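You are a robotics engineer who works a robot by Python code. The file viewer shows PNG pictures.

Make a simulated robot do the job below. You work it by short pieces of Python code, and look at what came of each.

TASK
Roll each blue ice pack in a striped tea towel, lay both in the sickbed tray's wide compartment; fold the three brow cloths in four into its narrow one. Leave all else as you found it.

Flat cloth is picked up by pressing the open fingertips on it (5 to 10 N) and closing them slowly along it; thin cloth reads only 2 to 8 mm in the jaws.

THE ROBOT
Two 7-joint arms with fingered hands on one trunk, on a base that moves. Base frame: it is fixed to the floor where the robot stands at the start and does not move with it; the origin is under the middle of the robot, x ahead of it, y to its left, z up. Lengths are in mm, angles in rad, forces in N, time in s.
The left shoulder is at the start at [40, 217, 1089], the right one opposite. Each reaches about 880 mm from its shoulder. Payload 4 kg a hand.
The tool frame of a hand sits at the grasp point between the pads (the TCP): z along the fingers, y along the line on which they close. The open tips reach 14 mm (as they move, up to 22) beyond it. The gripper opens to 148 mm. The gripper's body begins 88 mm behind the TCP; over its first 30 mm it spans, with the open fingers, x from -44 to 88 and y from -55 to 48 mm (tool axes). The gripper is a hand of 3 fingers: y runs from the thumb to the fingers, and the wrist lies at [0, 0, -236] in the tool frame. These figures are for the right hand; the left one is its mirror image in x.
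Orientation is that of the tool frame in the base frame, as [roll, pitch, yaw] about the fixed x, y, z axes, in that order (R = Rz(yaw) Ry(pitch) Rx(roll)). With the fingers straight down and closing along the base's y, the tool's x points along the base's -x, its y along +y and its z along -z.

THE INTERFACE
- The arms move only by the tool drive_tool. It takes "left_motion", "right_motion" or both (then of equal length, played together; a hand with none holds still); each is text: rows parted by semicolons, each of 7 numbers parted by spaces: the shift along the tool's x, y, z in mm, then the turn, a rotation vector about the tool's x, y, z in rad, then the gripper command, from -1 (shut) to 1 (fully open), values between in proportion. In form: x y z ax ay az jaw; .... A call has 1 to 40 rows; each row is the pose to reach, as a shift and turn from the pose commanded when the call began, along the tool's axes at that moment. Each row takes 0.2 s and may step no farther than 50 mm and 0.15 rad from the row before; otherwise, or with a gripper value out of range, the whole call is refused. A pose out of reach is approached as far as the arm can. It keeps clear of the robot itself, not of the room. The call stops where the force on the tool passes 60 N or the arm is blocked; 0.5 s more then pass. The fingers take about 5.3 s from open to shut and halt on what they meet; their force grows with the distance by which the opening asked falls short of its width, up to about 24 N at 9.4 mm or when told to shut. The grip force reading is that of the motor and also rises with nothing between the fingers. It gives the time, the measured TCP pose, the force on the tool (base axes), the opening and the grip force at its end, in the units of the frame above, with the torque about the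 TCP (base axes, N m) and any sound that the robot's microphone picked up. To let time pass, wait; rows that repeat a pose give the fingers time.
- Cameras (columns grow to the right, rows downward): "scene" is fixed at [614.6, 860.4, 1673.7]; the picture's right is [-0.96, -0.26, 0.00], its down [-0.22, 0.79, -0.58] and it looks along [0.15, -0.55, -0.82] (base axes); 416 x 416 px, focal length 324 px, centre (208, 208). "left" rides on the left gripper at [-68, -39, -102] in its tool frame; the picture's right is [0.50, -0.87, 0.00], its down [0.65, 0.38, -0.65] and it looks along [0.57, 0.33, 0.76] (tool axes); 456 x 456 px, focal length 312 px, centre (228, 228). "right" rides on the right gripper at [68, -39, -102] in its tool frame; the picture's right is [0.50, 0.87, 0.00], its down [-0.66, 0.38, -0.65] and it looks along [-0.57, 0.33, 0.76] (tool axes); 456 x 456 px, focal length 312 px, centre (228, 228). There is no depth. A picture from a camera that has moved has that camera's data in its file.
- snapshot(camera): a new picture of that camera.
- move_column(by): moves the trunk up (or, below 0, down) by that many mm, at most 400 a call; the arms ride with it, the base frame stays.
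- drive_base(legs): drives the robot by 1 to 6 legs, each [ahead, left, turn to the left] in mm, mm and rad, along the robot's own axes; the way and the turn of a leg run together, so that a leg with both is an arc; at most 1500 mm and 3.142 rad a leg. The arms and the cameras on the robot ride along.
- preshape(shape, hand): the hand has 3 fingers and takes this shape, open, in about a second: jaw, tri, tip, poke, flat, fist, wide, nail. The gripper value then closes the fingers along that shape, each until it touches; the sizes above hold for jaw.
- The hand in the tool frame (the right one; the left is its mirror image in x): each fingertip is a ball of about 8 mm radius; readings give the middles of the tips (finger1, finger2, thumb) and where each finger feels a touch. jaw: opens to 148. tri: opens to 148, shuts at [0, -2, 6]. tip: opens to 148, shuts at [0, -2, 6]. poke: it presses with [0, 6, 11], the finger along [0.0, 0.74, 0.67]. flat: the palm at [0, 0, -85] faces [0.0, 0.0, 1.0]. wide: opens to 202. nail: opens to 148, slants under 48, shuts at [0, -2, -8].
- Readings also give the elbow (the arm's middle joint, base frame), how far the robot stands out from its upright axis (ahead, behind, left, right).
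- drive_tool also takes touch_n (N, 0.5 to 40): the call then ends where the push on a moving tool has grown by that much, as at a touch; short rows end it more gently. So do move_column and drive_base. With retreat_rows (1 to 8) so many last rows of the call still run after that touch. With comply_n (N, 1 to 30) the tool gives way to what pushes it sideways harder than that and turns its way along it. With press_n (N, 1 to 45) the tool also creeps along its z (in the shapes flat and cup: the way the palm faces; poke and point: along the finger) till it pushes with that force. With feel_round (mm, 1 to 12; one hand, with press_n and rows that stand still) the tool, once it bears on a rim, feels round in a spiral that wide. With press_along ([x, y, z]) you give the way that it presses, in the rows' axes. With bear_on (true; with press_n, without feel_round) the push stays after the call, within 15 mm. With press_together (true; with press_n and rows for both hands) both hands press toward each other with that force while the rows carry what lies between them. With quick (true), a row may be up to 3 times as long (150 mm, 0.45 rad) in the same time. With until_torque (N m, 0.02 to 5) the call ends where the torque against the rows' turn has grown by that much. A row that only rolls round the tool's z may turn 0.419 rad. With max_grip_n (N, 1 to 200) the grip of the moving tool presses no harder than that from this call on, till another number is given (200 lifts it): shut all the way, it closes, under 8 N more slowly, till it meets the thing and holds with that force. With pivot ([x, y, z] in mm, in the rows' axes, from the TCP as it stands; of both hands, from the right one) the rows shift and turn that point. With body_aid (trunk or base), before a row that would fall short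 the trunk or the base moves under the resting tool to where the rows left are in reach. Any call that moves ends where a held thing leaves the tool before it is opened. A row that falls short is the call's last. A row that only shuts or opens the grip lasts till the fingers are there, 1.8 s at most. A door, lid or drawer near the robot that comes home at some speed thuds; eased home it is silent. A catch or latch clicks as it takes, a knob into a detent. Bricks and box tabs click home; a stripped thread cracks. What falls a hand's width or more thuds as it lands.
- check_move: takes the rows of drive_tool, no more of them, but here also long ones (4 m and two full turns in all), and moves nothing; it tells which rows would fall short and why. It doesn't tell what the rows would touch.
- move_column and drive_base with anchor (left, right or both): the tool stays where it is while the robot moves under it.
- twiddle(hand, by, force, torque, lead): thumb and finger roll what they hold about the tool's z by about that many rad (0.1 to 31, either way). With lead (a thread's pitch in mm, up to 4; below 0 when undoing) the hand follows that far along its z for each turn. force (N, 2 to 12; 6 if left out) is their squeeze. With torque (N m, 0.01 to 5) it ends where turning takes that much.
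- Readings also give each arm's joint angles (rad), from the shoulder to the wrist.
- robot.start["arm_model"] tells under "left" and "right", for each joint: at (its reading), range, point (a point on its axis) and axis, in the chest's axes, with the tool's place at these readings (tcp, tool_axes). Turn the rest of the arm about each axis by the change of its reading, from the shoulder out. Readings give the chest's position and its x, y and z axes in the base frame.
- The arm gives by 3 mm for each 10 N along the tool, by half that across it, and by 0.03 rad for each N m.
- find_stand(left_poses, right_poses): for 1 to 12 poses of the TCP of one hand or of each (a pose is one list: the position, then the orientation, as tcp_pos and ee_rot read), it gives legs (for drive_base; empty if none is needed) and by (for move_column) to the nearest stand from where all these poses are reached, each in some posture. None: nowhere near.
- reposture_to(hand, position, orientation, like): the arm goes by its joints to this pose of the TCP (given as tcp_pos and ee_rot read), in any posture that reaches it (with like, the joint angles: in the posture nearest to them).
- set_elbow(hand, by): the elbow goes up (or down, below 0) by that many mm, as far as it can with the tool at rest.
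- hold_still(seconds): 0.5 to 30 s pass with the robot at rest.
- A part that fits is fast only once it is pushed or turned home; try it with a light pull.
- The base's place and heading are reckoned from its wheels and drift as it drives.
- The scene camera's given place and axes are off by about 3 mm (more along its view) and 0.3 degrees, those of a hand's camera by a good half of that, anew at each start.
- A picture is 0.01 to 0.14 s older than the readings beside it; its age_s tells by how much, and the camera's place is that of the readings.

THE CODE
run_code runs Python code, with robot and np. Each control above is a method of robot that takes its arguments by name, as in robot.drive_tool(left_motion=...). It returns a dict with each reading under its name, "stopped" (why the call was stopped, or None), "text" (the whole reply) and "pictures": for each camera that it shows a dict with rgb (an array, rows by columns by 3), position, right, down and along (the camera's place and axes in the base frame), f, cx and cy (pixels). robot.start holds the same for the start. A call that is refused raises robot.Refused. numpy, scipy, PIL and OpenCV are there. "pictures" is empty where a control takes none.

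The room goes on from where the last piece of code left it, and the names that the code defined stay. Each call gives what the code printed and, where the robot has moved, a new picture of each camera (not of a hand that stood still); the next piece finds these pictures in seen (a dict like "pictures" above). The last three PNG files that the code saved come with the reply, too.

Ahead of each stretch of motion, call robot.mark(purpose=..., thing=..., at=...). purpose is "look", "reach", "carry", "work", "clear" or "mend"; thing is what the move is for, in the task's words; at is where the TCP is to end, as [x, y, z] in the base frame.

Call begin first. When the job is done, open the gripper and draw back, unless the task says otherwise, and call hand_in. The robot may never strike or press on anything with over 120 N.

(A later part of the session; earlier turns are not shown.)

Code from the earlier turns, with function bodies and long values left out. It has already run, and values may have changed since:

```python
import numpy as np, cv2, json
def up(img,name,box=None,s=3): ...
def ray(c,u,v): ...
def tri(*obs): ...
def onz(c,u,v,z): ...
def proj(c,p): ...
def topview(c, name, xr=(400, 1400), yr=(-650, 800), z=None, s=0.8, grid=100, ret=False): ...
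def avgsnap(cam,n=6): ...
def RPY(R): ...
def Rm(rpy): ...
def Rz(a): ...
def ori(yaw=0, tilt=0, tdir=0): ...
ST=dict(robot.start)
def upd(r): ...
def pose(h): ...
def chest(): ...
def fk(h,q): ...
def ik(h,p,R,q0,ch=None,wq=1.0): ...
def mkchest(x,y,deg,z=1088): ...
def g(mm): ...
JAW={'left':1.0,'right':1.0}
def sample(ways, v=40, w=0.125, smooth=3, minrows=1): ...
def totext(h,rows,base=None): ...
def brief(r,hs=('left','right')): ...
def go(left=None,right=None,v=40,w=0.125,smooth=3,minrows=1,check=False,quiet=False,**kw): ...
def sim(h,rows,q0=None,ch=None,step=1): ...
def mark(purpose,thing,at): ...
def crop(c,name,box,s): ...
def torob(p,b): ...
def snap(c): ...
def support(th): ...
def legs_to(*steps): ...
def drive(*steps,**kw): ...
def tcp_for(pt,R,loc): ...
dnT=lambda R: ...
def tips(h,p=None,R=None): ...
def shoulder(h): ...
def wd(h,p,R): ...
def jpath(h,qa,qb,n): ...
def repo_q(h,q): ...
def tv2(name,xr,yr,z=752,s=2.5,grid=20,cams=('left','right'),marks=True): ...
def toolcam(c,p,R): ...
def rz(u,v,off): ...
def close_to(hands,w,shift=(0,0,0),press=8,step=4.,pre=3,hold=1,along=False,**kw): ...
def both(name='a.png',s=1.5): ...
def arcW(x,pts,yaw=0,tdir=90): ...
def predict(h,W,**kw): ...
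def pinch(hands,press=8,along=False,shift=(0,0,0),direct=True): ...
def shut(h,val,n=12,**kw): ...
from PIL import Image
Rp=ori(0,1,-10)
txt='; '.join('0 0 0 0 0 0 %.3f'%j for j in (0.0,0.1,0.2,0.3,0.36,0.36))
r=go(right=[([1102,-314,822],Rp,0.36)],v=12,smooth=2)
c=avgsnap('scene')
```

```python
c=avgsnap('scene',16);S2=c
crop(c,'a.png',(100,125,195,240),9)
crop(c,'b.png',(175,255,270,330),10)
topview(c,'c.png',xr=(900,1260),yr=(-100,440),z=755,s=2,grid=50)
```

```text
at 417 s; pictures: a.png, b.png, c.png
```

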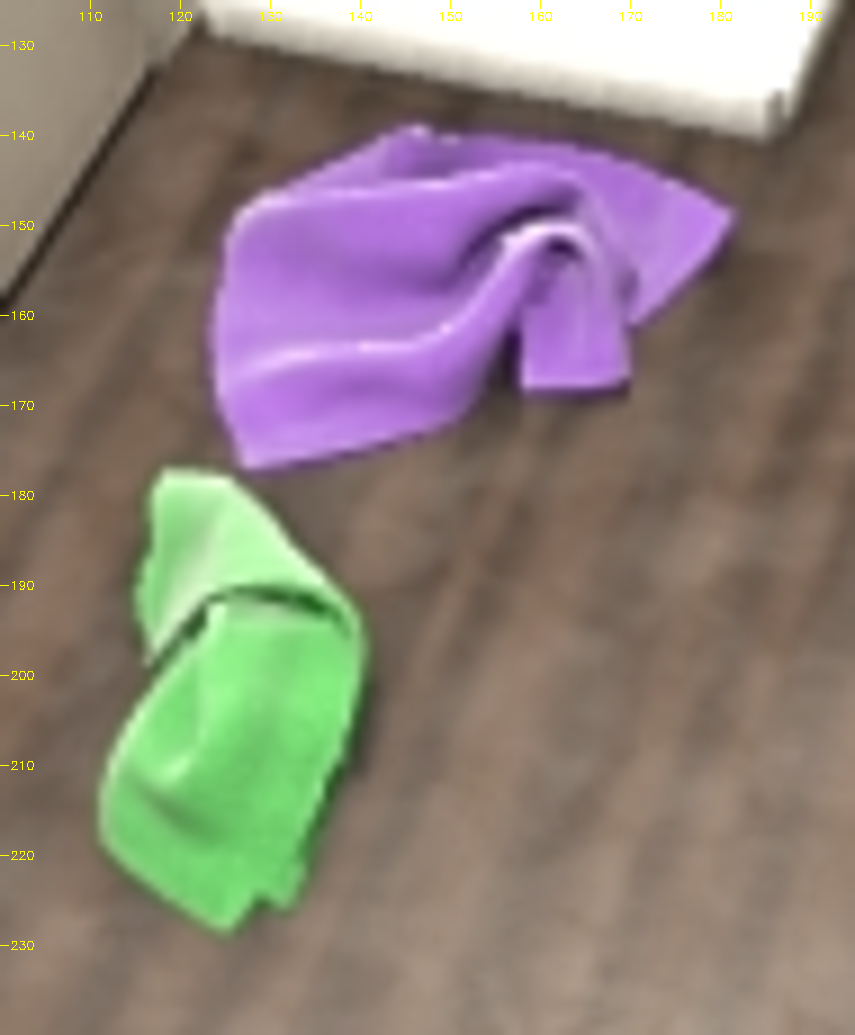

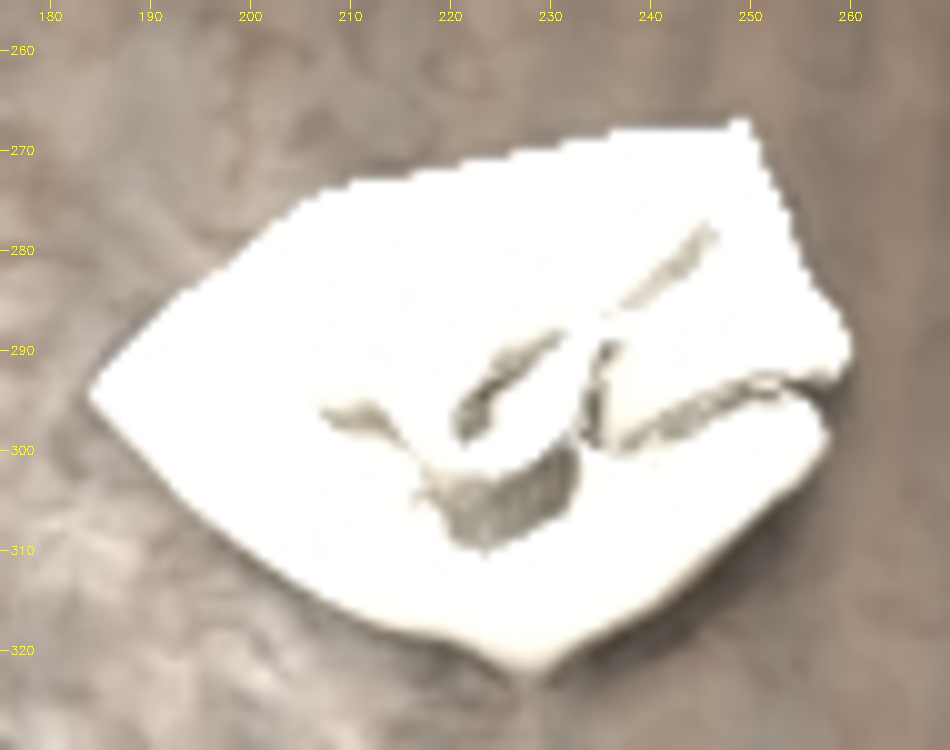

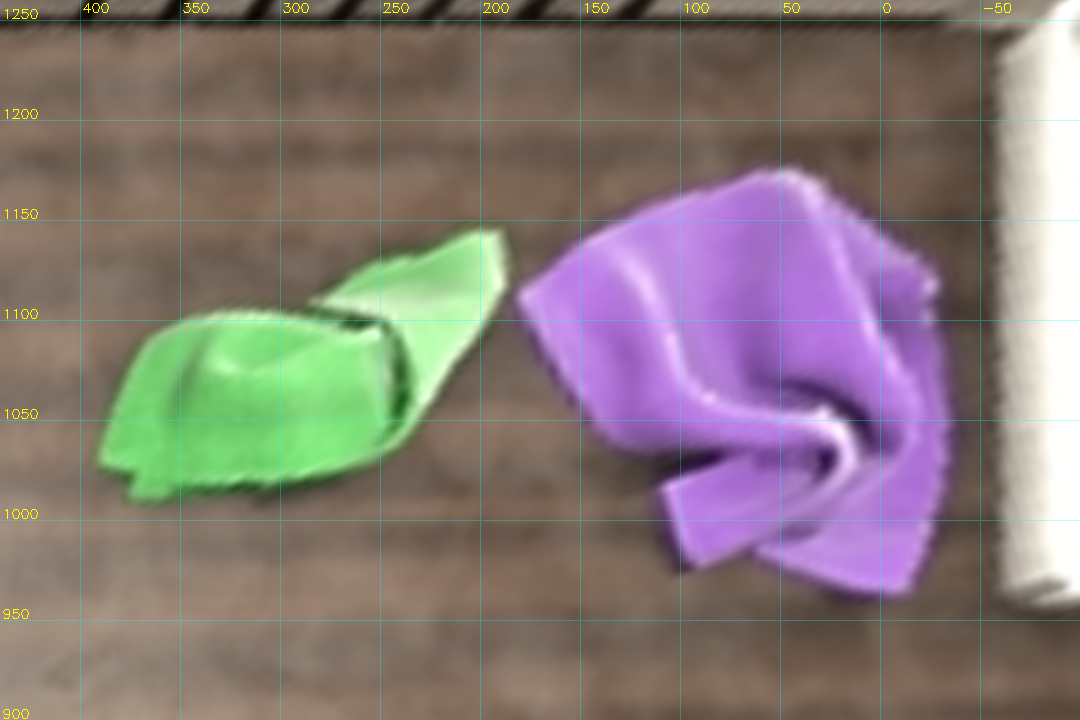

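```python
c=snap('left');Image.fromarray(c['rgb']).resize((684,684),Image.BICUBIC).save('l.png')
print(pose('left'),c['position'],c['along'])
topview(S2,'c.png',xr=(500,840),yr=(370,660),z=755,s=3,grid=50)
print(ST['robot x, y, heading'],ST['chest position'],ST['left_joint angles'])
print([k for k in ST if not k.startswith(('left','right'))])
print([ (j['range']) for j in robot.start['arm_model']['right']['joints']] if 'joints' in robot.start['arm_model']['right'] else robot.start['arm_model']['right'])
```

```text
(array([-101.8,  178.8,  901.2]), array([[-0.24372339, -0.96984016, -0.00299686],
       [-0.96984272,  0.24371534,  0.00281529],
       [-0.002     ,  0.00359264, -0.99999155]])) [ -46.9  234.7 1003.5] [-0.4579 -0.4692 -0.7551]
[272.0, -254.7, 1.588] [269.7, -251.9, 960.1] [2.086, 1.058, -1.705, 1.772, -2.108, 2.307, -1.946]
['stopped', 'text', 'clock', 'trunk travel left (down, up)', 'robot x, y, heading', 'stands out', 'chest position', 'chest axes', 'pictures', 'arm_model', 'the trunk leant on something, up to 9 N', 'stops so far', 'stopped in leg 2', 'the trunk leant on something, up to 6 N', 'stopped in leg 3', 'stopped in row 8 (left hand)', 'stopped in row 6 (left hand)', 'stopped in row 5 (left hand)', 'stopped in row 7 (left hand)', 'stopped in row 11 (left hand)', 'stopped in row 9 (left hand)', 'stopped in row 1 (left hand)', 'stopped in row 3 (left hand)', 'stopped in row 10 (left hand)', 'stopped in row 9 (right hand)', 'stopped in row 8 (right hand)']
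{'at': [1.66086, 0.17261, -1.36205, 1.91707, -2.17259, 2.1766, 2.5789], 'range': [[-1.15192, 2.96706], [-0.40143, 2.56563], [-2.56563, 2.56563], [0.03491, 2.51327], [-2.86234, 2.86234], [-2.86234, 2.86234], [-3.00197, 3.00197]], 'point': [[36.1, -148.5, 0.7], [36.1, -218.7, 0.5], [143.6, -237.5, 10.6], [398.8, -252.5, 40.8], [410.8, -161.8, 61.6], [374.2, 20.4, 95.5], [374.5, 20.6, 40.5]], 'axis': [[0.0, -1.0, -0.0019], [0.0934, 0.0019, -0.9956], [0.9808, -0.1719, 0.0917], [-0.1268, -0.206, 0.9703], [-0.1937, 0.9645, 0.1795], [-0.7291, 0.4655, -0.5017], [0.0043, 0.0036, -1.0]], 'slides': [False, False, False, False, False, False, False], 'tcp': [375.3, 21.2, -140.2], 'tool_axes': [[-1.0, 0.0024, -0.0043], [0.0024, 1.0, 0.0036], [0.0043, 0.0036, -1.0]]}
at 417 s; pictures: l.png, c.png
```

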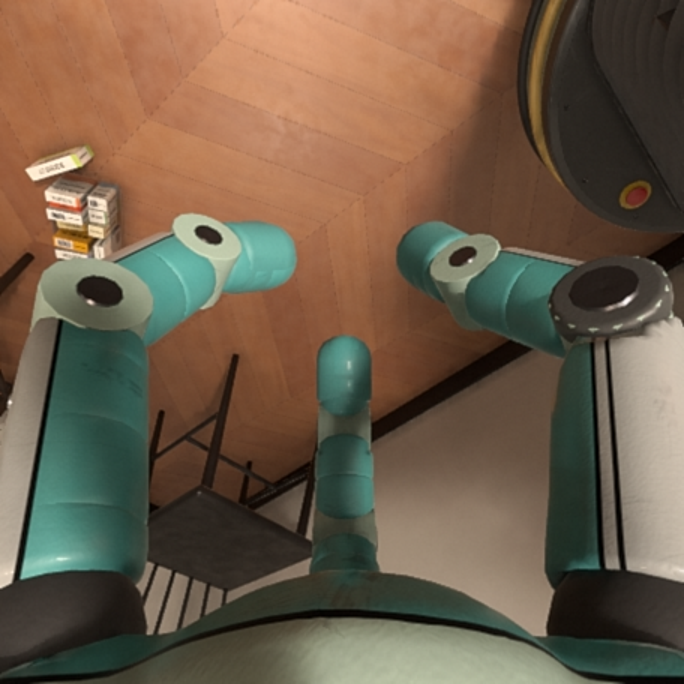

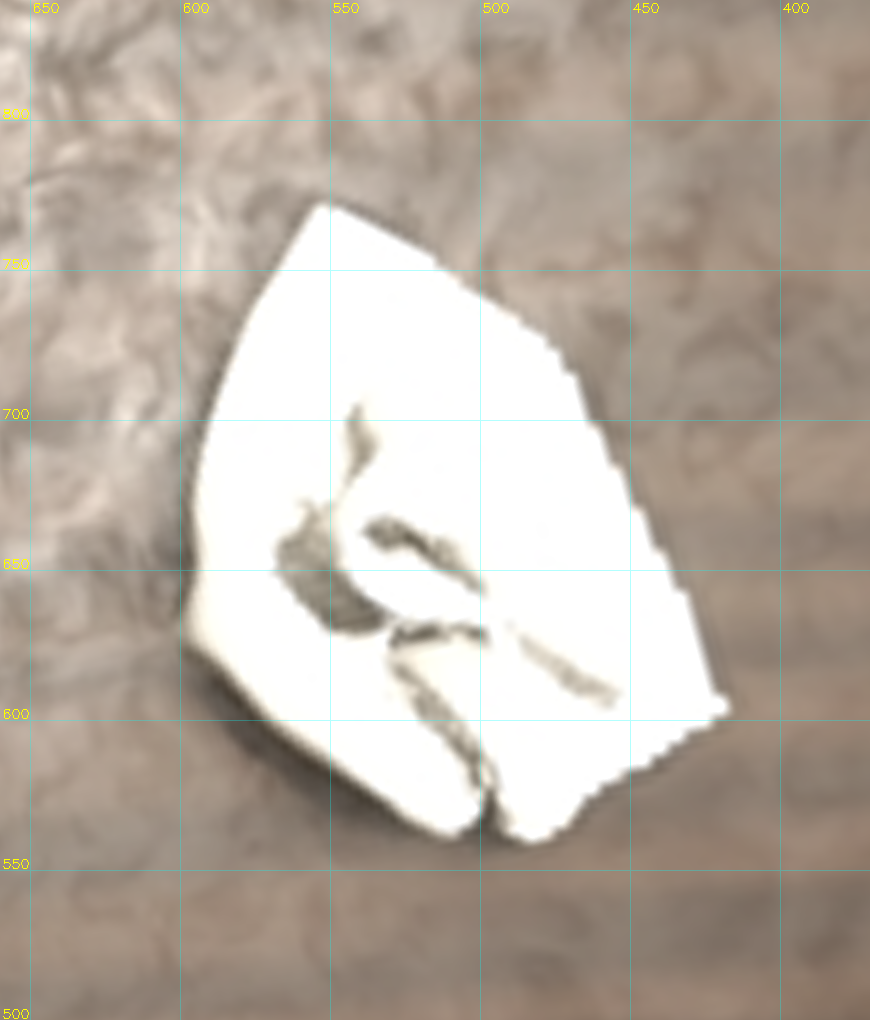

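```python
mark('reach','green brow cloth',[1050,10,925])
r=upd(robot.move_column(by=100));brief(r,['right'])
r=upd(robot.preshape(shape='jaw',hand='right'));JAW['right']=1.0
R1=ori(60,4,0)
r=go(right=[([1050,-270,925],R1,g(80))],v=35)
r=drive((272,30))
PUR1=avgsnap('right',3)
Image.fromarray(PUR1['rgb']).resize((912,912),Image.BICUBIC).save('r.png')
print(pose('right'))
topview(PUR1,'c.png',xr=(930,1230),yr=(-70,230),z=757,s=3,grid=50)
```

```text
t 419.0 stopped: None
  right [1102.9, -314.2, 922.3] [-3.138, 0.016, -3.136] F [-0.4, 0.2, -0.6] w 138.4 gf 0.0 elb [820.0, -335.0, 1140.0]
   > stops so far: 2
t 422.6 stopped: None
  right [1050.0, -269.9, 925.7] [-3.082, 0.037, -2.094] F [0.2, 0.0, -0.6] w 79.6 gf 0.1 elb [782.0, -397.0, 1164.0]
   > right joints allow a turn about the tool's z of: [2.793, -3.491]
   > stops so far: 2
  at 272 30 1.588 clear of table 23
t 425.1 stopped: None
  left [-103.6, 464.6, 1001.0] [3.138, -0.002, -1.819] F [-0.1, 0.0, 0.0] w 33.9 gf 0.0 elb [-257.0, 242.0, 1159.0]
  right [1047.7, 15.3, 925.1] [-3.08, 0.035, -2.094] F [-0.5, -0.8, -0.5] w 79.6 gf 0.1 elb [780.0, -113.0, 1164.0]
   > stops so far: 2
[264.3, 34.9, 1.592] [267.3, 33.0, 1060.5]
(array([1047.7,   15.3,  925.1]), array([[-4.99351783e-01, -8.63504098e-01,  7.07705368e-02],
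       [-8.65692380e-01,  5.00576120e-01, -5.01660728e-04],
       [-3.49928546e-02, -6.15160196e-02, -9.97492496e-01]]))
at 425 s; pictures: scene, right, left, r.png, c.png
```

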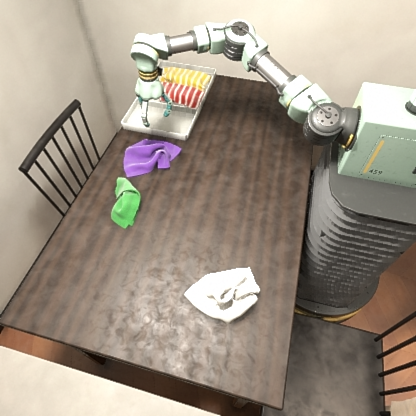

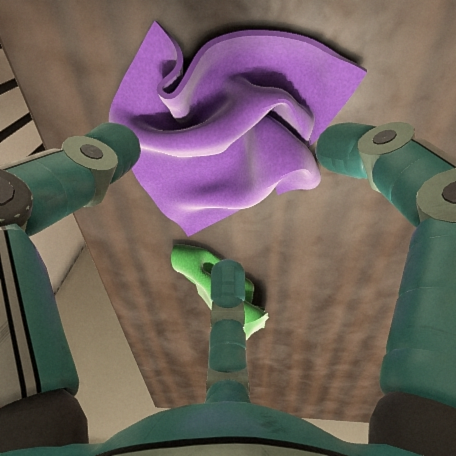

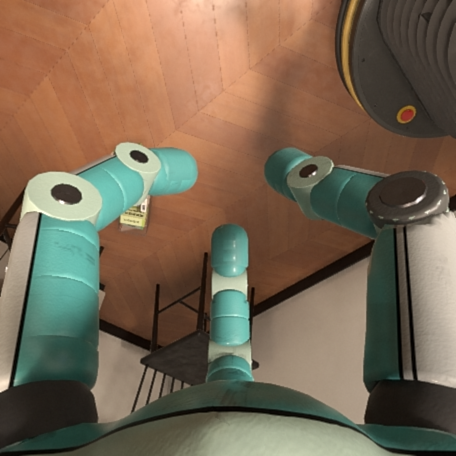

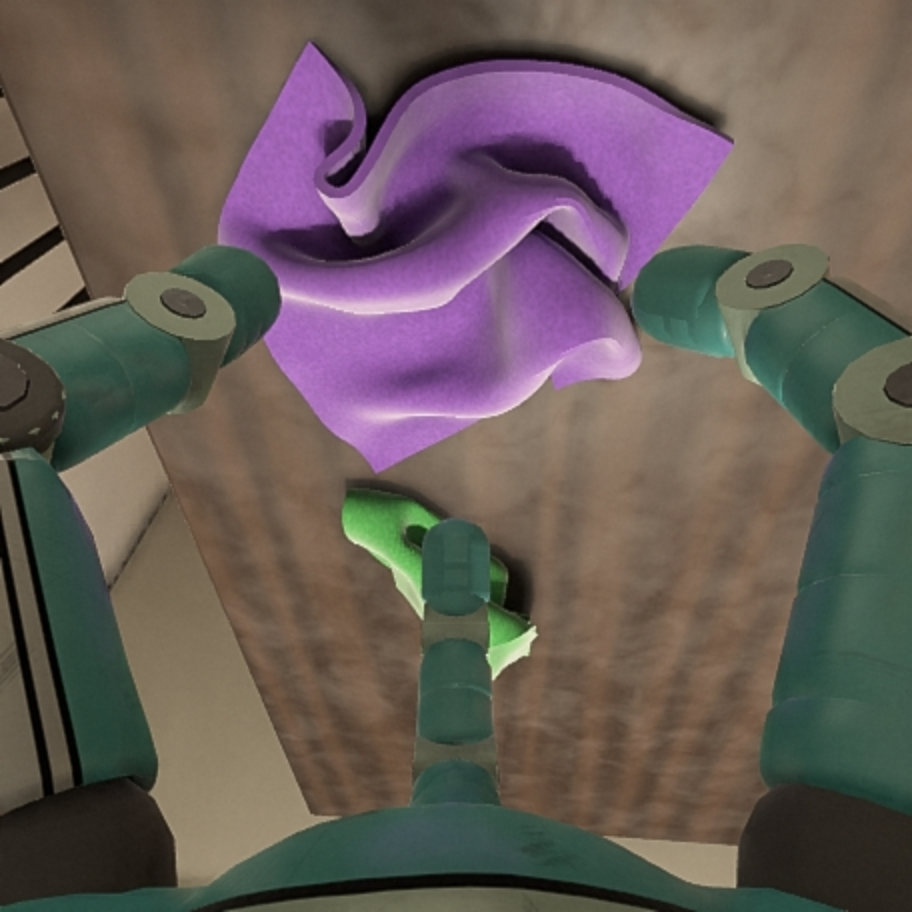

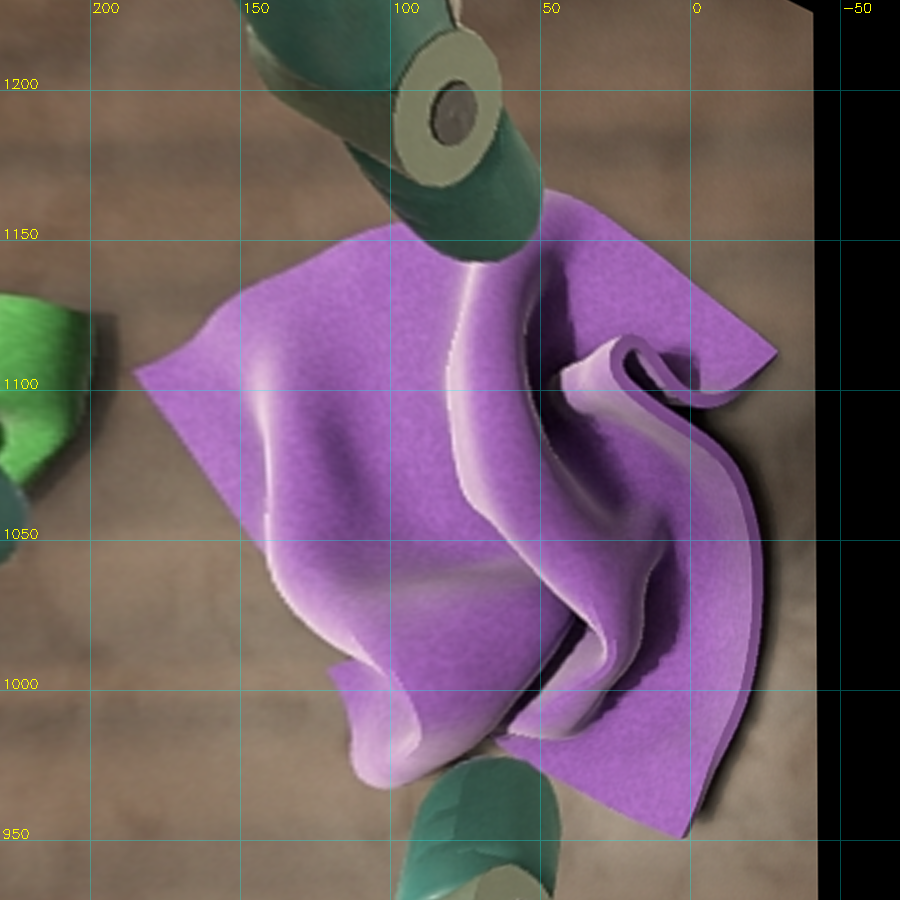

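```python
mark('reach','green brow cloth',[1030,290,880])
W=[([1025,290,885],ori(45,5,20),g(80))]
predict('right',W)
r=go(right=W,v=45)
GR1=avgsnap('right',3)
Image.fromarray(GR1['rgb']).resize((912,912),Image.BICUBIC).save('r.png')
topview(GR1,'c.png',xr=(930,1230),yr=(160,460),z=760,s=3,grid=50)
```

```text
right elbow end [ 849.   52. 1102.] min z [ 849.   52. 1102.] min y [ 786. -110. 1162.] max y 52.0 err 0.0 q [0.94, 1.76, -0.93, 1.22, -2.14, 1.9, 1.26]
t 427.4 stopped: None
  right [1025.0, 289.3, 885.4] [-3.105, 0.08, -2.354] F [0.1, 0.4, -0.3] w 79.6 gf 0.0 elb [845.0, 50.0, 1107.0]
   > right joints allow a turn about the tool's z of: [1.745, -4.363]
   > stops so far: 2
at 427 s; pictures: scene, right, r.png, c.png
```

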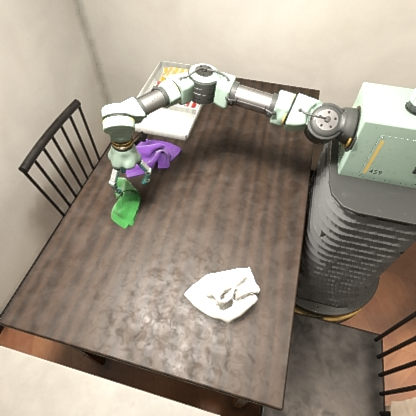

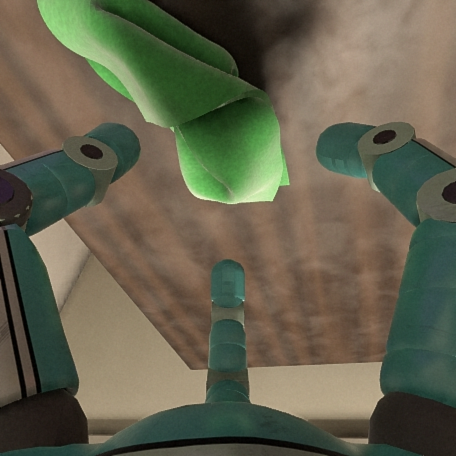

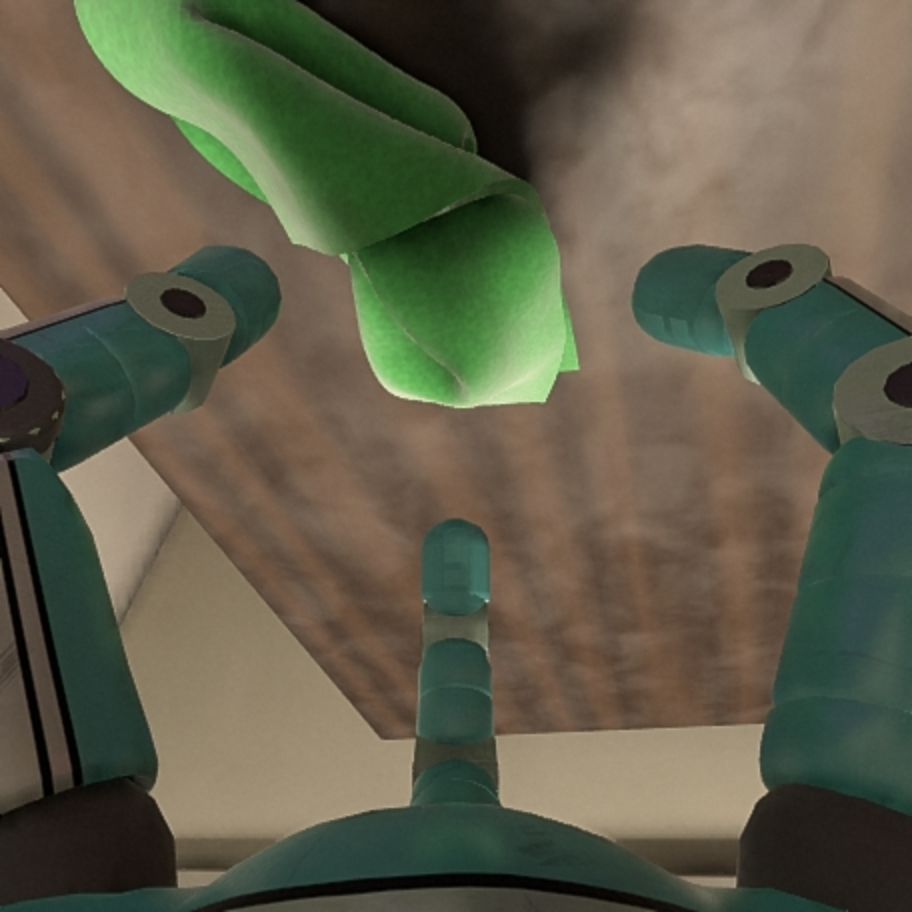

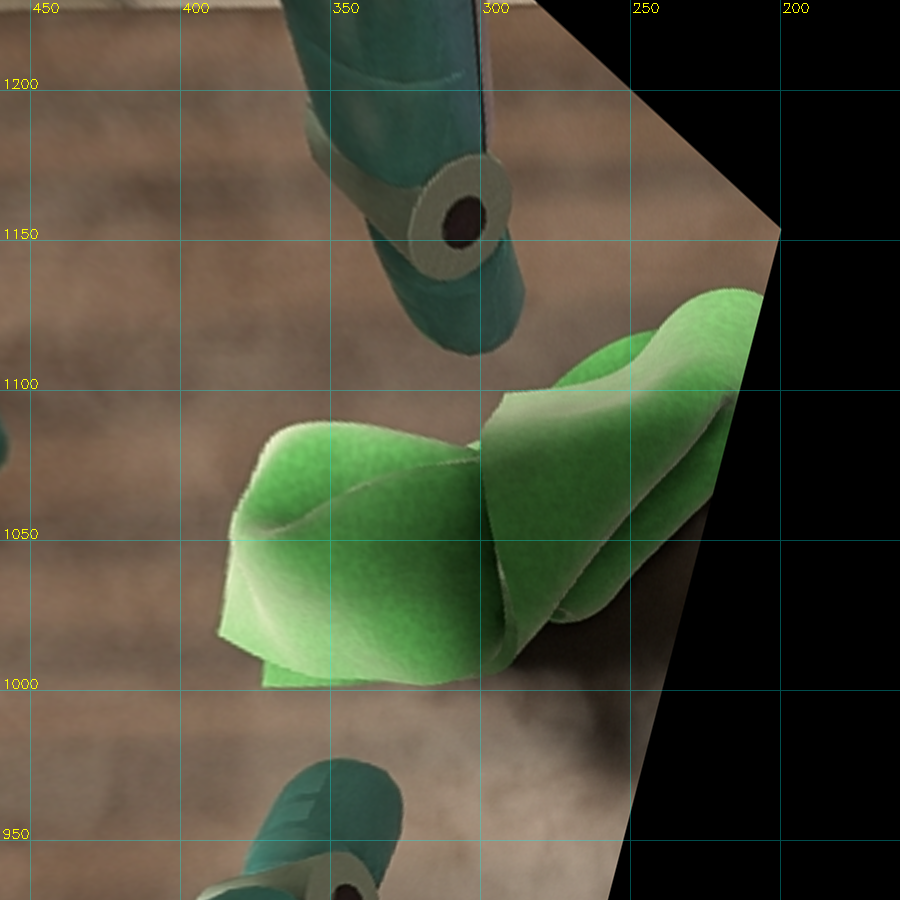

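```python
crop(GR1,'a.png',(30,0,310,220),4)
crop(PUR1,'b.png',(160,230,280,345),8)
crop(S2,'c.png',(105,172,147,234),16)
```

```text
at 427 s; pictures: a.png, b.png, c.png
```

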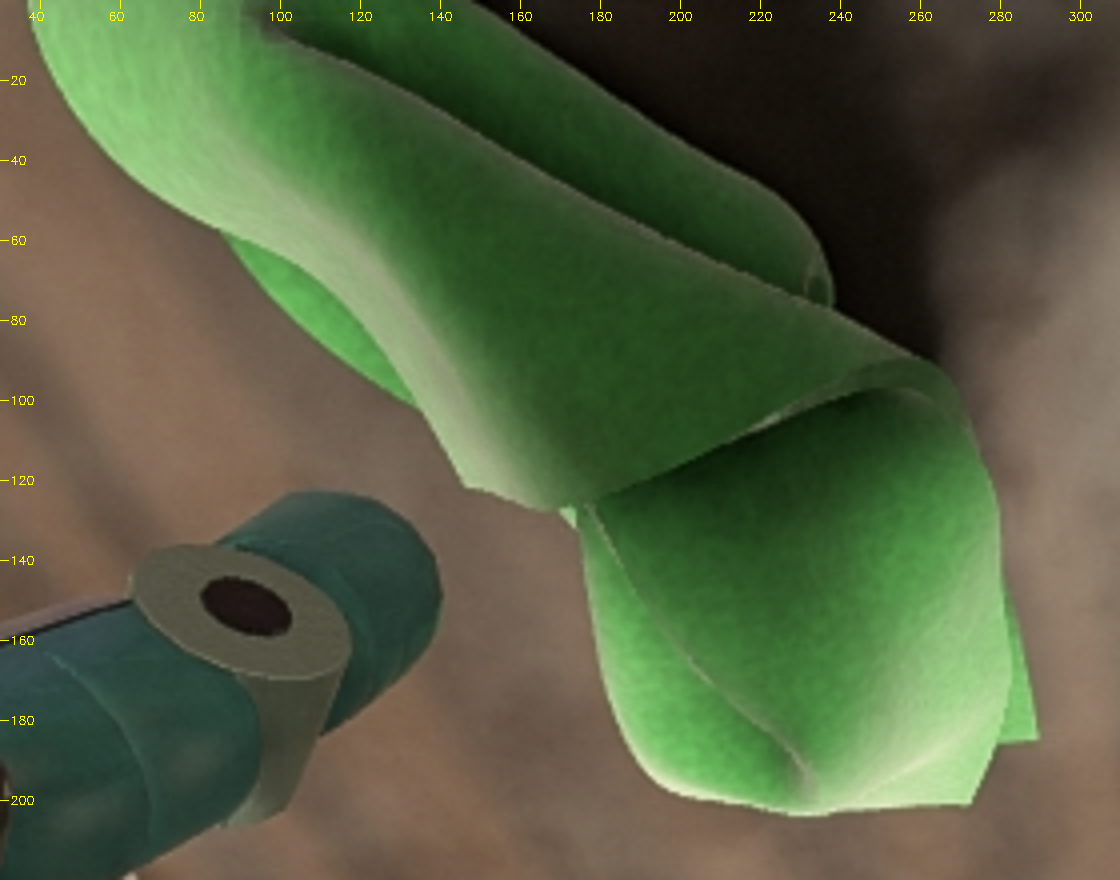

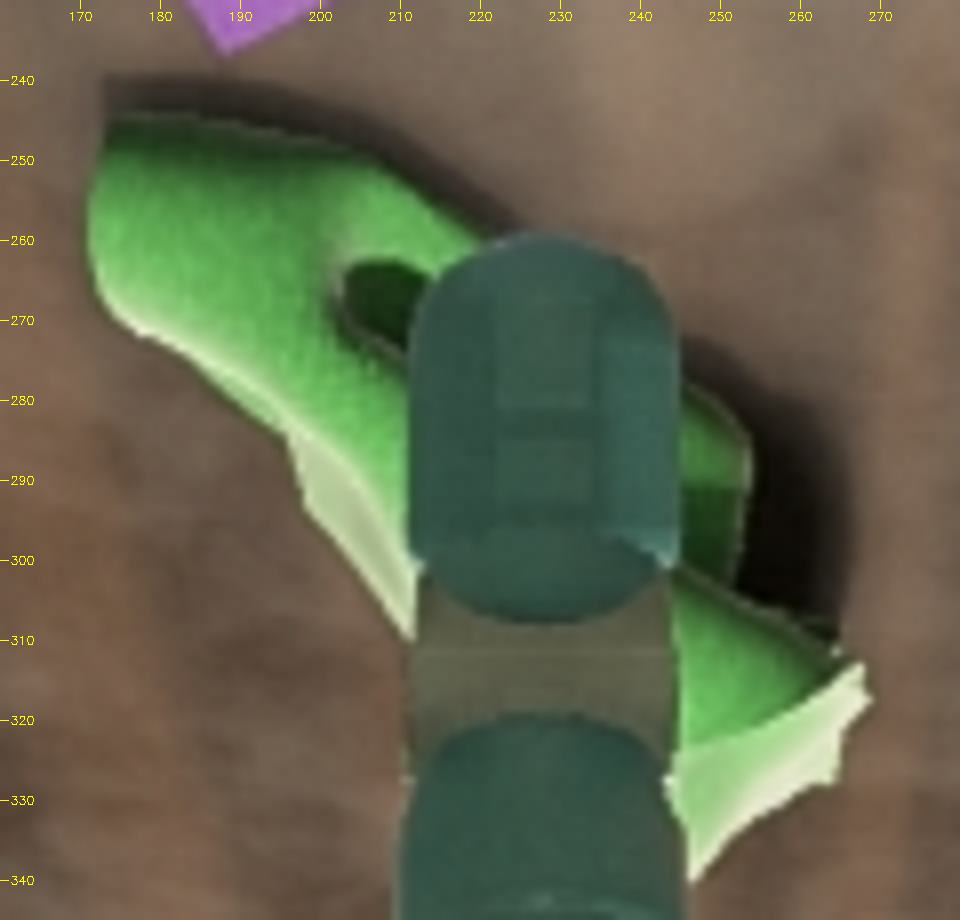

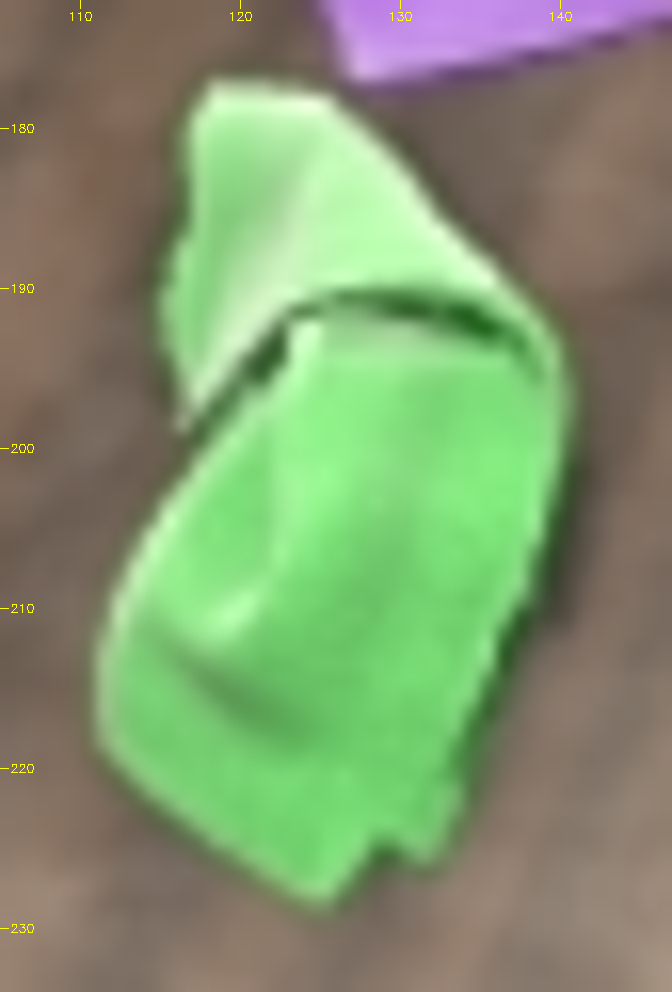

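```python
def shifted(c,d):
    c=dict(c);c['position']=np.array(c['position'])+np.array(d);return c
Ss=shifted(S2,(-9,2,0))
print('low corner',tri((GR1,289.5,185),(Ss,132.5,226.5)),tri((GR1,289.5,185),(PUR1,267.5,313)))
print('G',tri((GR1,273,201),(Ss,125,229)),tri((GR1,273,201),(PUR1,263.5,328)))
print('F',tri((GR1,146,122),(Ss,116,199)))
print('arch near',tri((GR1,262,91),(Ss,139,193)))
print('arch far',tri((GR1,170,127),(Ss,123,191)))
print('bump',tri((GR1,232,198),(Ss,119,211)))
print('end',tri((PUR1,173,244.5),(Ss,118,177)))
print('A',tri((PUR1,188.5,236),(Ss,127,177)),'B',tri((PUR1,366.5,70.5),(Ss,181.7,148.7)),'C',tri((PUR1,155,20.5),(Ss,146.5,139)))
```

```text
low corner (array([1000.9,  377.6,  752.9]), [0.6, 0.6]) (array([997.4, 412.5, 703. ]), [5.4, 5.4])
G (array([1019.4,  393.2,  753. ]), [0.9, 0.9]) (array([1010.2,  391.4,  748.8]), [9.3, 9.3])
F (array([1098.3,  291.3,  760.8]), [0.6, 0.6])
arch near (array([1008.1,  274.5,  804.5]), [1.4, 1.4])
arch far (array([1065.1,  281.6,  805.1]), [0.0, 0.0])
bump (array([1047.7,  353.8,  791.6]), [2.5, 2.5])
end (array([1128.4,  197.3,  761.5]), [3.9, 3.9])
A (array([1104.6,  184.2,  756.6]), [1.0, 1.0]) B (array([951.8,  -1.1, 764.5]), [1.9, 1.9]) C (array([1112.6,  -29.2,  752. ]), [1.3, 1.3])
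at 427 s; pictures: none, as the robot has not moved
```

```python
Rg=ori(62,0,0)
W=[([1036,362,815],Rg,g(72)),([1038,368,768],Rg,g(72))]
predict('right',W)
mark('reach','green brow cloth',[1038,368,768])
r=go(right=W,v=[30,14],smooth=2)
print(tips('right'))
if not r['stopped']:
    r=close_to(['right'],0,pre=1,hold=3,press=4,step=5,max_grip_n=14)
    print(ST['right_fingertips'])
```

```text
right elbow end [ 834.  178. 1016.] min z [ 834.  178. 1016.] min y [ 850.   60. 1099.] max y 178.0 err 0.0 q [0.97, 1.34, -0.85, 0.65, -2.35, 1.88, 0.75]
t 429.5 stopped: None
  right [1037.9, 367.6, 769.0] [3.14, 0.002, -2.063] F [-0.2, 0.3, 2.5] w 71.3 gf 0.0 elb [831.0, 175.0, 1014.0]
   > right joints allow a turn about the tool's z of: [2.443, -3.665]
   > stops so far: 2
[[1001.8  344.7  762.6]
 [1036.2  411.4  763.2]
 [1076.6  347.2  763.3]]
t 437.0 stopped: None
  right [1038.2, 367.7, 765.6] [3.14, 0.003, -2.063] F [0.6, -0.4, 4.1] w 25.7 gf 14.6 elb [831.0, 177.0, 1012.0]
   > right joints allow a turn about the tool's z of: [2.269, -3.665]
   > stops so far: 2
[[10.4, 8.0, 2.0], [-12.1, 7.0, 2.5], [-0.7, -15.5, 2.6]]
at 437 s; pictures: scene, right
```

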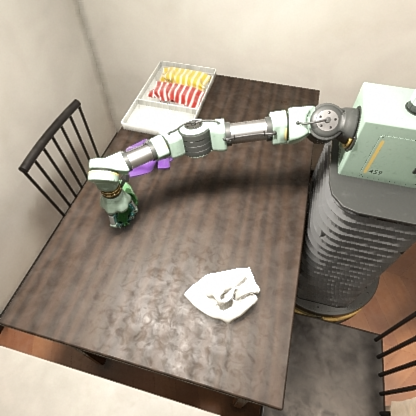

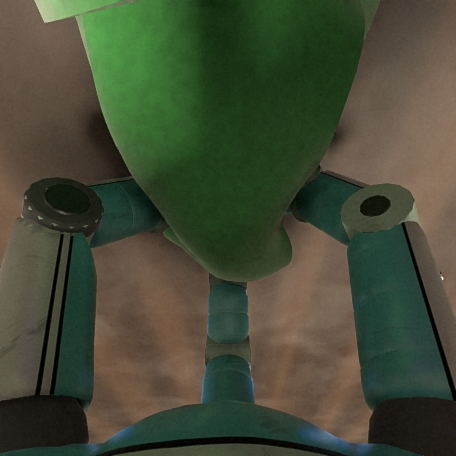

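```python
Rh=ori(62,30,45)
W=[([1036,352,850],ori(62,5,45),-1),([990,310,1000],ori(62,20,45),-1),([800,230,1110],Rh,-1)]
predict('right',W)
mark('carry','green brow cloth',[800,230,1110])
r=go(right=W,v=[22,35,40])
c=avgsnap('scene',4);crop(c,'s.png',(90,60,290,260),5)
```

```text
right elbow end [ 790.  -89. 1183.] min z [ 836.  169. 1015.] min y [ 790.  -89. 1183.] max y 169.0 err 0.0 q [1.07, 2.2, -0.33, 2.21, -2.03, 2.17, 1.55]
t 441.9 stopped: None
  right [801.2, 230.0, 1109.3] [-2.978, 0.494, -2.016] F [0.2, -0.7, -1.0] w 21.1 gf 14.7 elb [776.0, -100.0, 1193.0]
   > right joints allow a turn about the tool's z of: [1.92, -4.538]
   > stops so far: 2
at 442 s; pictures: scene, right, s.png
```

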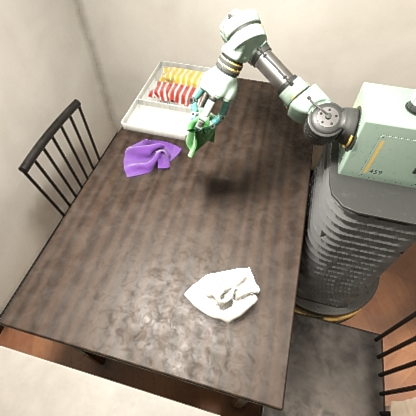

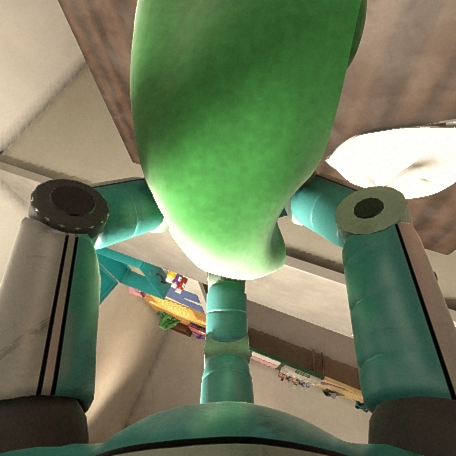

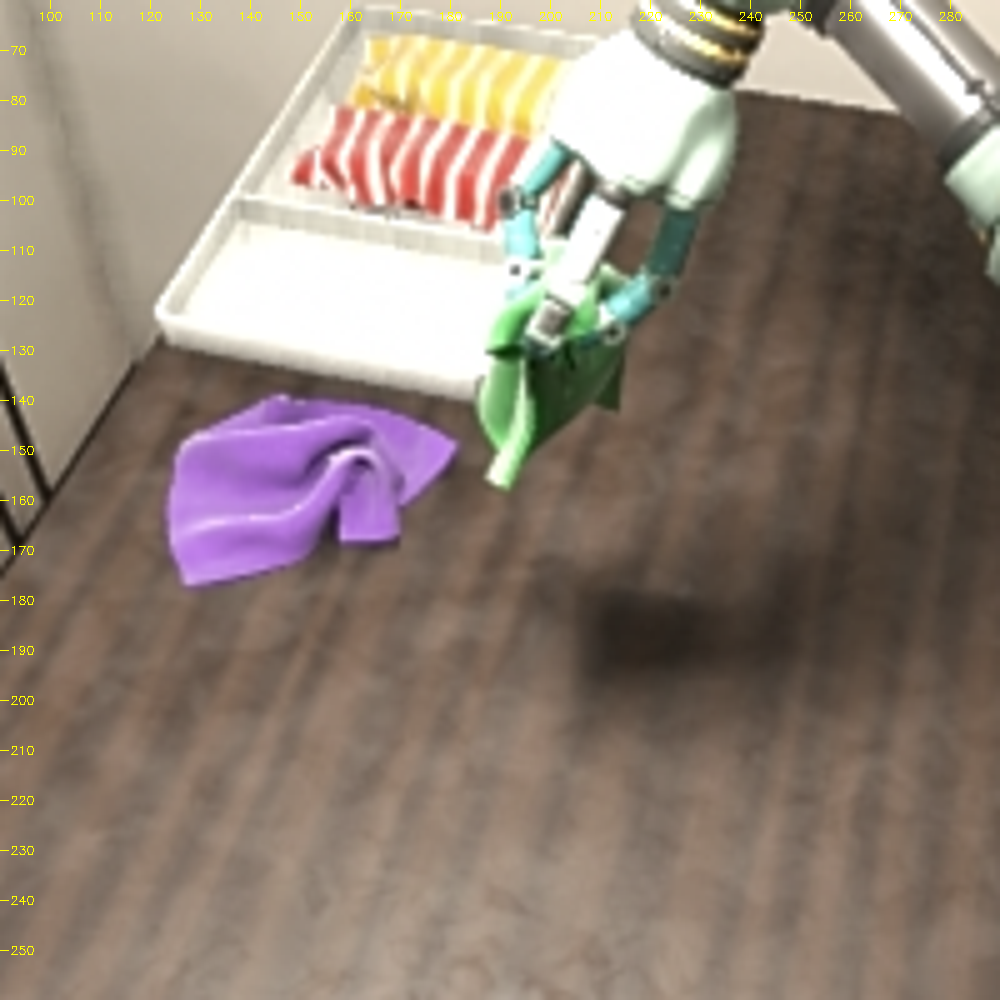

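```python
mark('reach','green brow cloth',[801,230,1109])
r=drive((180,45),(np.radians(25),),anchor='right')
c=avgsnap('scene',4);crop(c,'s.png',(170,90,240,170),12)
print(ST['left_joint angles'],ST['right_joint angles'],shoulder('left'),shoulder('right'))
```

```text
at 180 45 1.592 clear of table 115
  at 180 45 0.436 clear of table 40
t 451.3 stopped: None
  left [274.8, 603.8, 1001.0] [3.14, 0.002, -2.688] F [0.2, 0.1, 0.0] w 33.9 gf 0.1 elb [5.0, 577.0, 1158.0]
  right [802.5, 228.3, 1109.0] [-2.974, 0.494, -2.021] F [-0.7, -1.1, -0.8] w 20.9 gf 14.0 elb [633.0, -124.0, 1298.0]
   > stops so far: 2
   > cut short: leg 2
[180.4, 36.0, 0.721] [185.6, 43.8, 1059.9]
[2.089, 1.061, -1.7, 1.777, -2.11, 2.313, -1.946] [-0.613, 2.489, 0.848, 1.567, -1.545, 1.339, 1.538] [  71.59596  229.04096 1061.0269 ] [ 356.72577  -97.07479 1060.38682]
at 451 s; pictures: scene, left, s.png
```

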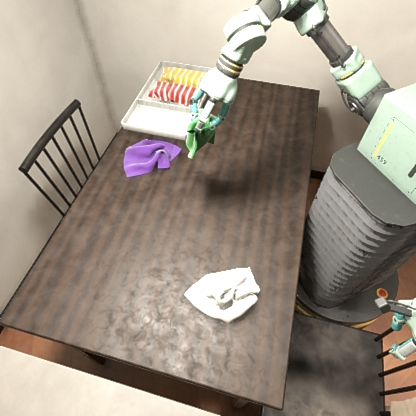

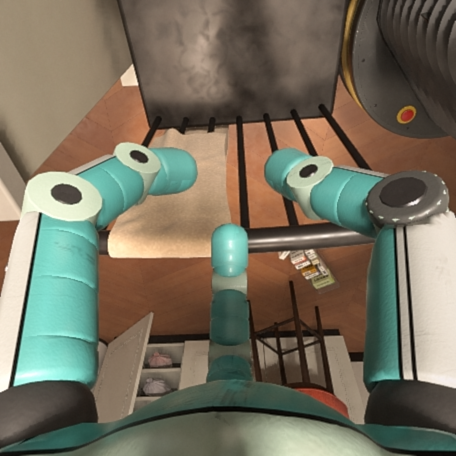

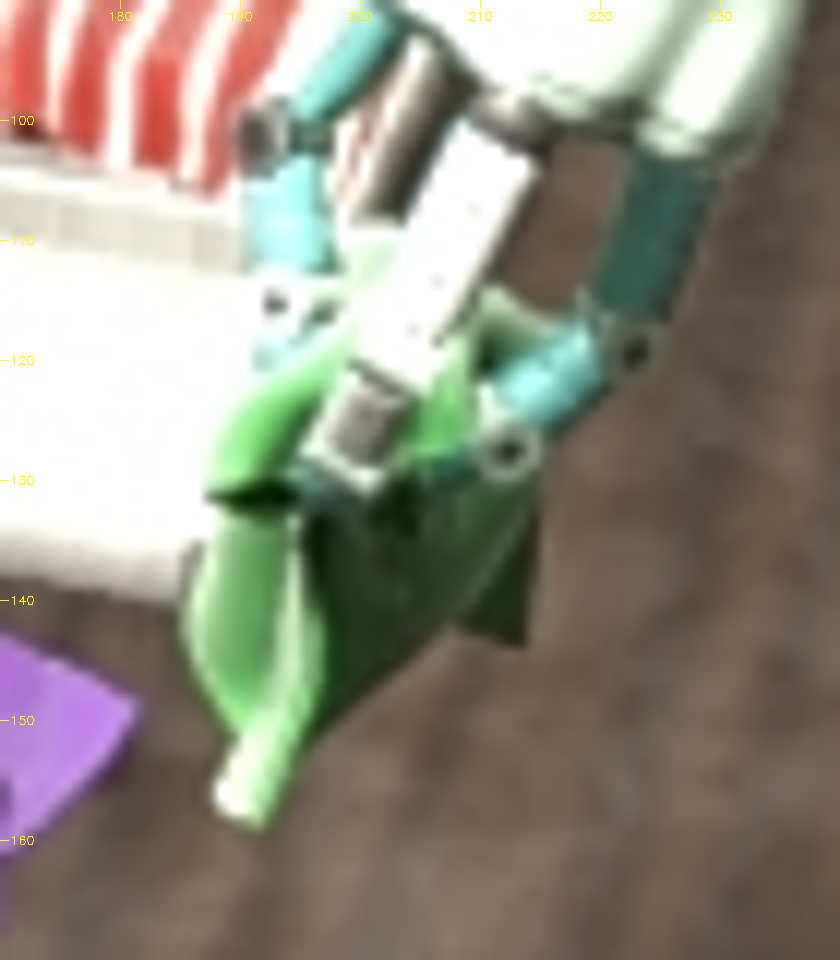

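```python
RL=ori(-10,82,-10)
W=[([520,430,1020],ori(5,45,5),g(60)),([650,262,1045],RL,g(60))]
predict('left',W)
sim('left',sample({'left':W})['left'],step=3)
go(left=W,check=True)
```

```text
left elbow end [269. 520. 957.] min z [269. 520. 957.] min y [269. 520. 957.] max y 589.0 err 34.5 q [1.23, 0.32, -1.03, 2.11, -2.83, 1.15, -1.13]
[283.0, 598.0, 1002.0] err 0.0 [2.06, 1.06, -1.67, 1.78, -2.1, 2.28, -1.92] elbow [10.0, 578.0, 1156.0]
[366.0, 539.0, 1008.0] err 0.0 [1.91, 0.98, -1.43, 1.97, -2.02, 1.98, -1.59] elbow [43.0, 586.0, 1141.0]
[458.0, 474.0, 1015.0] err 0.0 [1.77, 0.84, -1.28, 2.12, -2.14, 1.72, -1.31] elbow [99.0, 589.0, 1121.0]
[541.0, 403.0, 1024.0] err 0.0 [1.63, 0.67, -1.22, 2.21, -2.44, 1.52, -1.08] elbow [166.0, 582.0, 1089.0]
[606.0, 318.0, 1037.0] err 0.4 [1.6, 0.51, -1.38, 2.26, -2.83, 1.25, -0.72] elbow [223.0, 562.0, 1075.0]
[650.0, 262.0, 1045.0] err 34.5 [1.23, 0.32, -1.03, 2.11, -2.83, 1.15, -1.13] elbow [269.0, 520.0, 957.0]
16 rows: left hand would fall short: row 14, 15, 16 (row 14: joint 5 at its end (1 is at the shoulder); short by 30.0 mm and 0.105 rad; another posture of the arm reaches the last pose; with body_aid the robot looks for a place from which the rows are in reach)
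left fingertips at the last pose, as now bent (base frame): [[660.0, 272.0, 1065.0], [655.0, 274.0, 1023.0], [651.0, 236.0, 1043.0]]
at 452 s; pictures: scene
```

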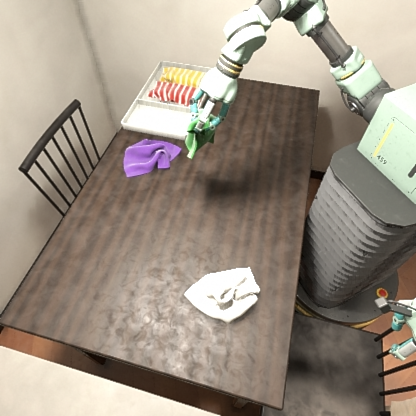

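```python
def bend(q): return np.degrees(np.arccos(0.25+0.75*np.cos(q[5])))
for hd,tl in((-40,80),(-55,80),(-55,65),(-70,80)):
    d=np.array([np.cos(np.radians(hd)),np.sin(np.radians(hd)),0])
    P=np.array([740,215,1045])-150*d
    RL=ori(hd,tl,hd)
    W=[([500,470,1020],ori((26+hd)/2,tl/2,hd),g(60)),(P,RL,g(60)),(P+150*d-[0,0,60],RL,g(60))]
    print(hd,tl);predict('left',W[:2]);predict('left',W)
predict('right',[([740,215,1110],Rh,-1)]);
predict('right',[([740,190,1090],ori(62,45,60),-1)]);
```

```text
-40 80
left elbow end [216. 550. 958.] min z [216. 550. 958.] min y [216. 550. 958.] max y 592.0 err 0.0 q [1.21, 0.48, -0.94, 1.84, -1.68, 0.82, -2.07]
left elbow end [319. 467. 934.] min z [319. 467. 934.] min y [319. 467. 934.] max y 592.0 err 0.0 q [1.18, 0.12, -1.08, 1.52, -1.84, 0.68, -2.07]
-55 80
left elbow end [266. 526. 971.] min z [266. 526. 971.] min y [266. 526. 971.] max y 590.0 err 0.0 q [1.26, 0.33, -0.88, 1.36, -1.34, 1.24, -2.8]
left elbow end [343. 446. 944.] min z [343. 446. 944.] min y [343. 446. 944.] max y 590.0 err 0.0 q [1.2, 0.03, -0.98, 1.21, -1.44, 1.03, -2.76]
-55 65
left elbow end [ 278.  530. 1028.] min z [ 278.  530. 1028.] min y [ 278.  530. 1028.] max y 587.0 err 0.0 q [1.43, 0.32, -1.0, 1.32, -1.48, 1.39, -2.71]
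left elbow end [ 358.  450. 1000.] min z [ 358.  450. 1000.] min y [ 358.  450. 1000.] max y 587.0 err 0.0 q [1.37, 0.01, -1.08, 1.18, -1.6, 1.17, -2.61]
-70 80
left elbow end [314. 490. 974.] min z [314. 490. 974.] min y [314. 490. 974.] max y 587.0 err 55.0 q [1.27, 0.15, -0.69, 1.11, -1.57, 1.62, -2.97]
left elbow end [363. 420. 948.] min z [363. 420. 948.] min y [363. 420. 948.] max y 587.0 err 48.3 q [1.2, -0.07, -0.83, 1.06, -1.57, 1.39, -2.97]
right elbow end [ 620. -145. 1311.] min z [ 634. -124. 1299.] min y [ 620. -145. 1311.] max y -124.0 err 0.0 q [-0.52, 2.47, 0.86, 1.79, -1.58, 1.34, 1.73]
right elbow end [ 643. -233. 1244.] min z [ 643. -233. 1244.] min y [ 643. -233. 1244.] max y -131.0 err 0.0 q [-0.52, 2.16, 0.89, 2.08, -1.78, 1.08, 1.99]
at 452 s; pictures: none, as the robot has not moved
```

```python
def hdir(hd,tl=90): return np.array([np.cos(np.radians(hd))*np.sin(np.radians(tl)),np.sin(np.radians(hd))*np.sin(np.radians(tl)),-np.cos(np.radians(tl))])
hd=-45;RL=ori(hd+60,78,hd)
PL=np.array([745,200,1060])-165*hdir(hd)
Rh=ori(62,36,52)
WL=[([470,480,1030],ori(20,40,hd),g(60)),(PL,RL,g(60))]
WR=[([775,215,1105],ori(62,33,48),-1),([745,200,1100],Rh,-1)]
predict('left',WL);predict('right',WR)
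mark('reach','green brow cloth',PL)
r=go(left=WL,right=WR,v=42)
L1=avgsnap('left',3);crop(L1,'l.png',(0,0,456,456),2)
Sc=avgsnap('scene',4);crop(Sc,'s.png',(170,80,290,200),8)
```

```text
left elbow end [231. 547. 973.] min z [231. 547. 973.] min y [231. 547. 973.] max y 592.0 err 0.0 q [1.25, 0.44, -0.91, 1.72, -1.55, 0.97, -1.23]
right elbow end [ 632. -187. 1285.] min z [ 632. -187. 1285.] min y [ 632. -187. 1285.] max y -130.0 err 0.0 q [-0.51, 2.33, 0.87, 1.92, -1.66, 1.22, 1.83]
t 456.1 stopped: None
  left [627.6, 315.7, 1059.3] [-1.815, 0.51, -2.477] F [-0.3, 2.4, 1.8] w 59.4 gf 0.0 elb [229.0, 548.0, 973.0]
  right [746.4, 199.2, 1099.5] [-3.019, 0.614, -2.021] F [-0.1, -1.1, -0.4] w 20.9 gf 13.9 elb [627.0, -190.0, 1289.0]
   > left joints allow a turn about the tool's z of: [1.745, -4.189]
   > right joints allow a turn about the tool's z of: [1.222, -4.712]
   > stops so far: 2
at 456 s; pictures: scene, right, left, l.png, s.png
```

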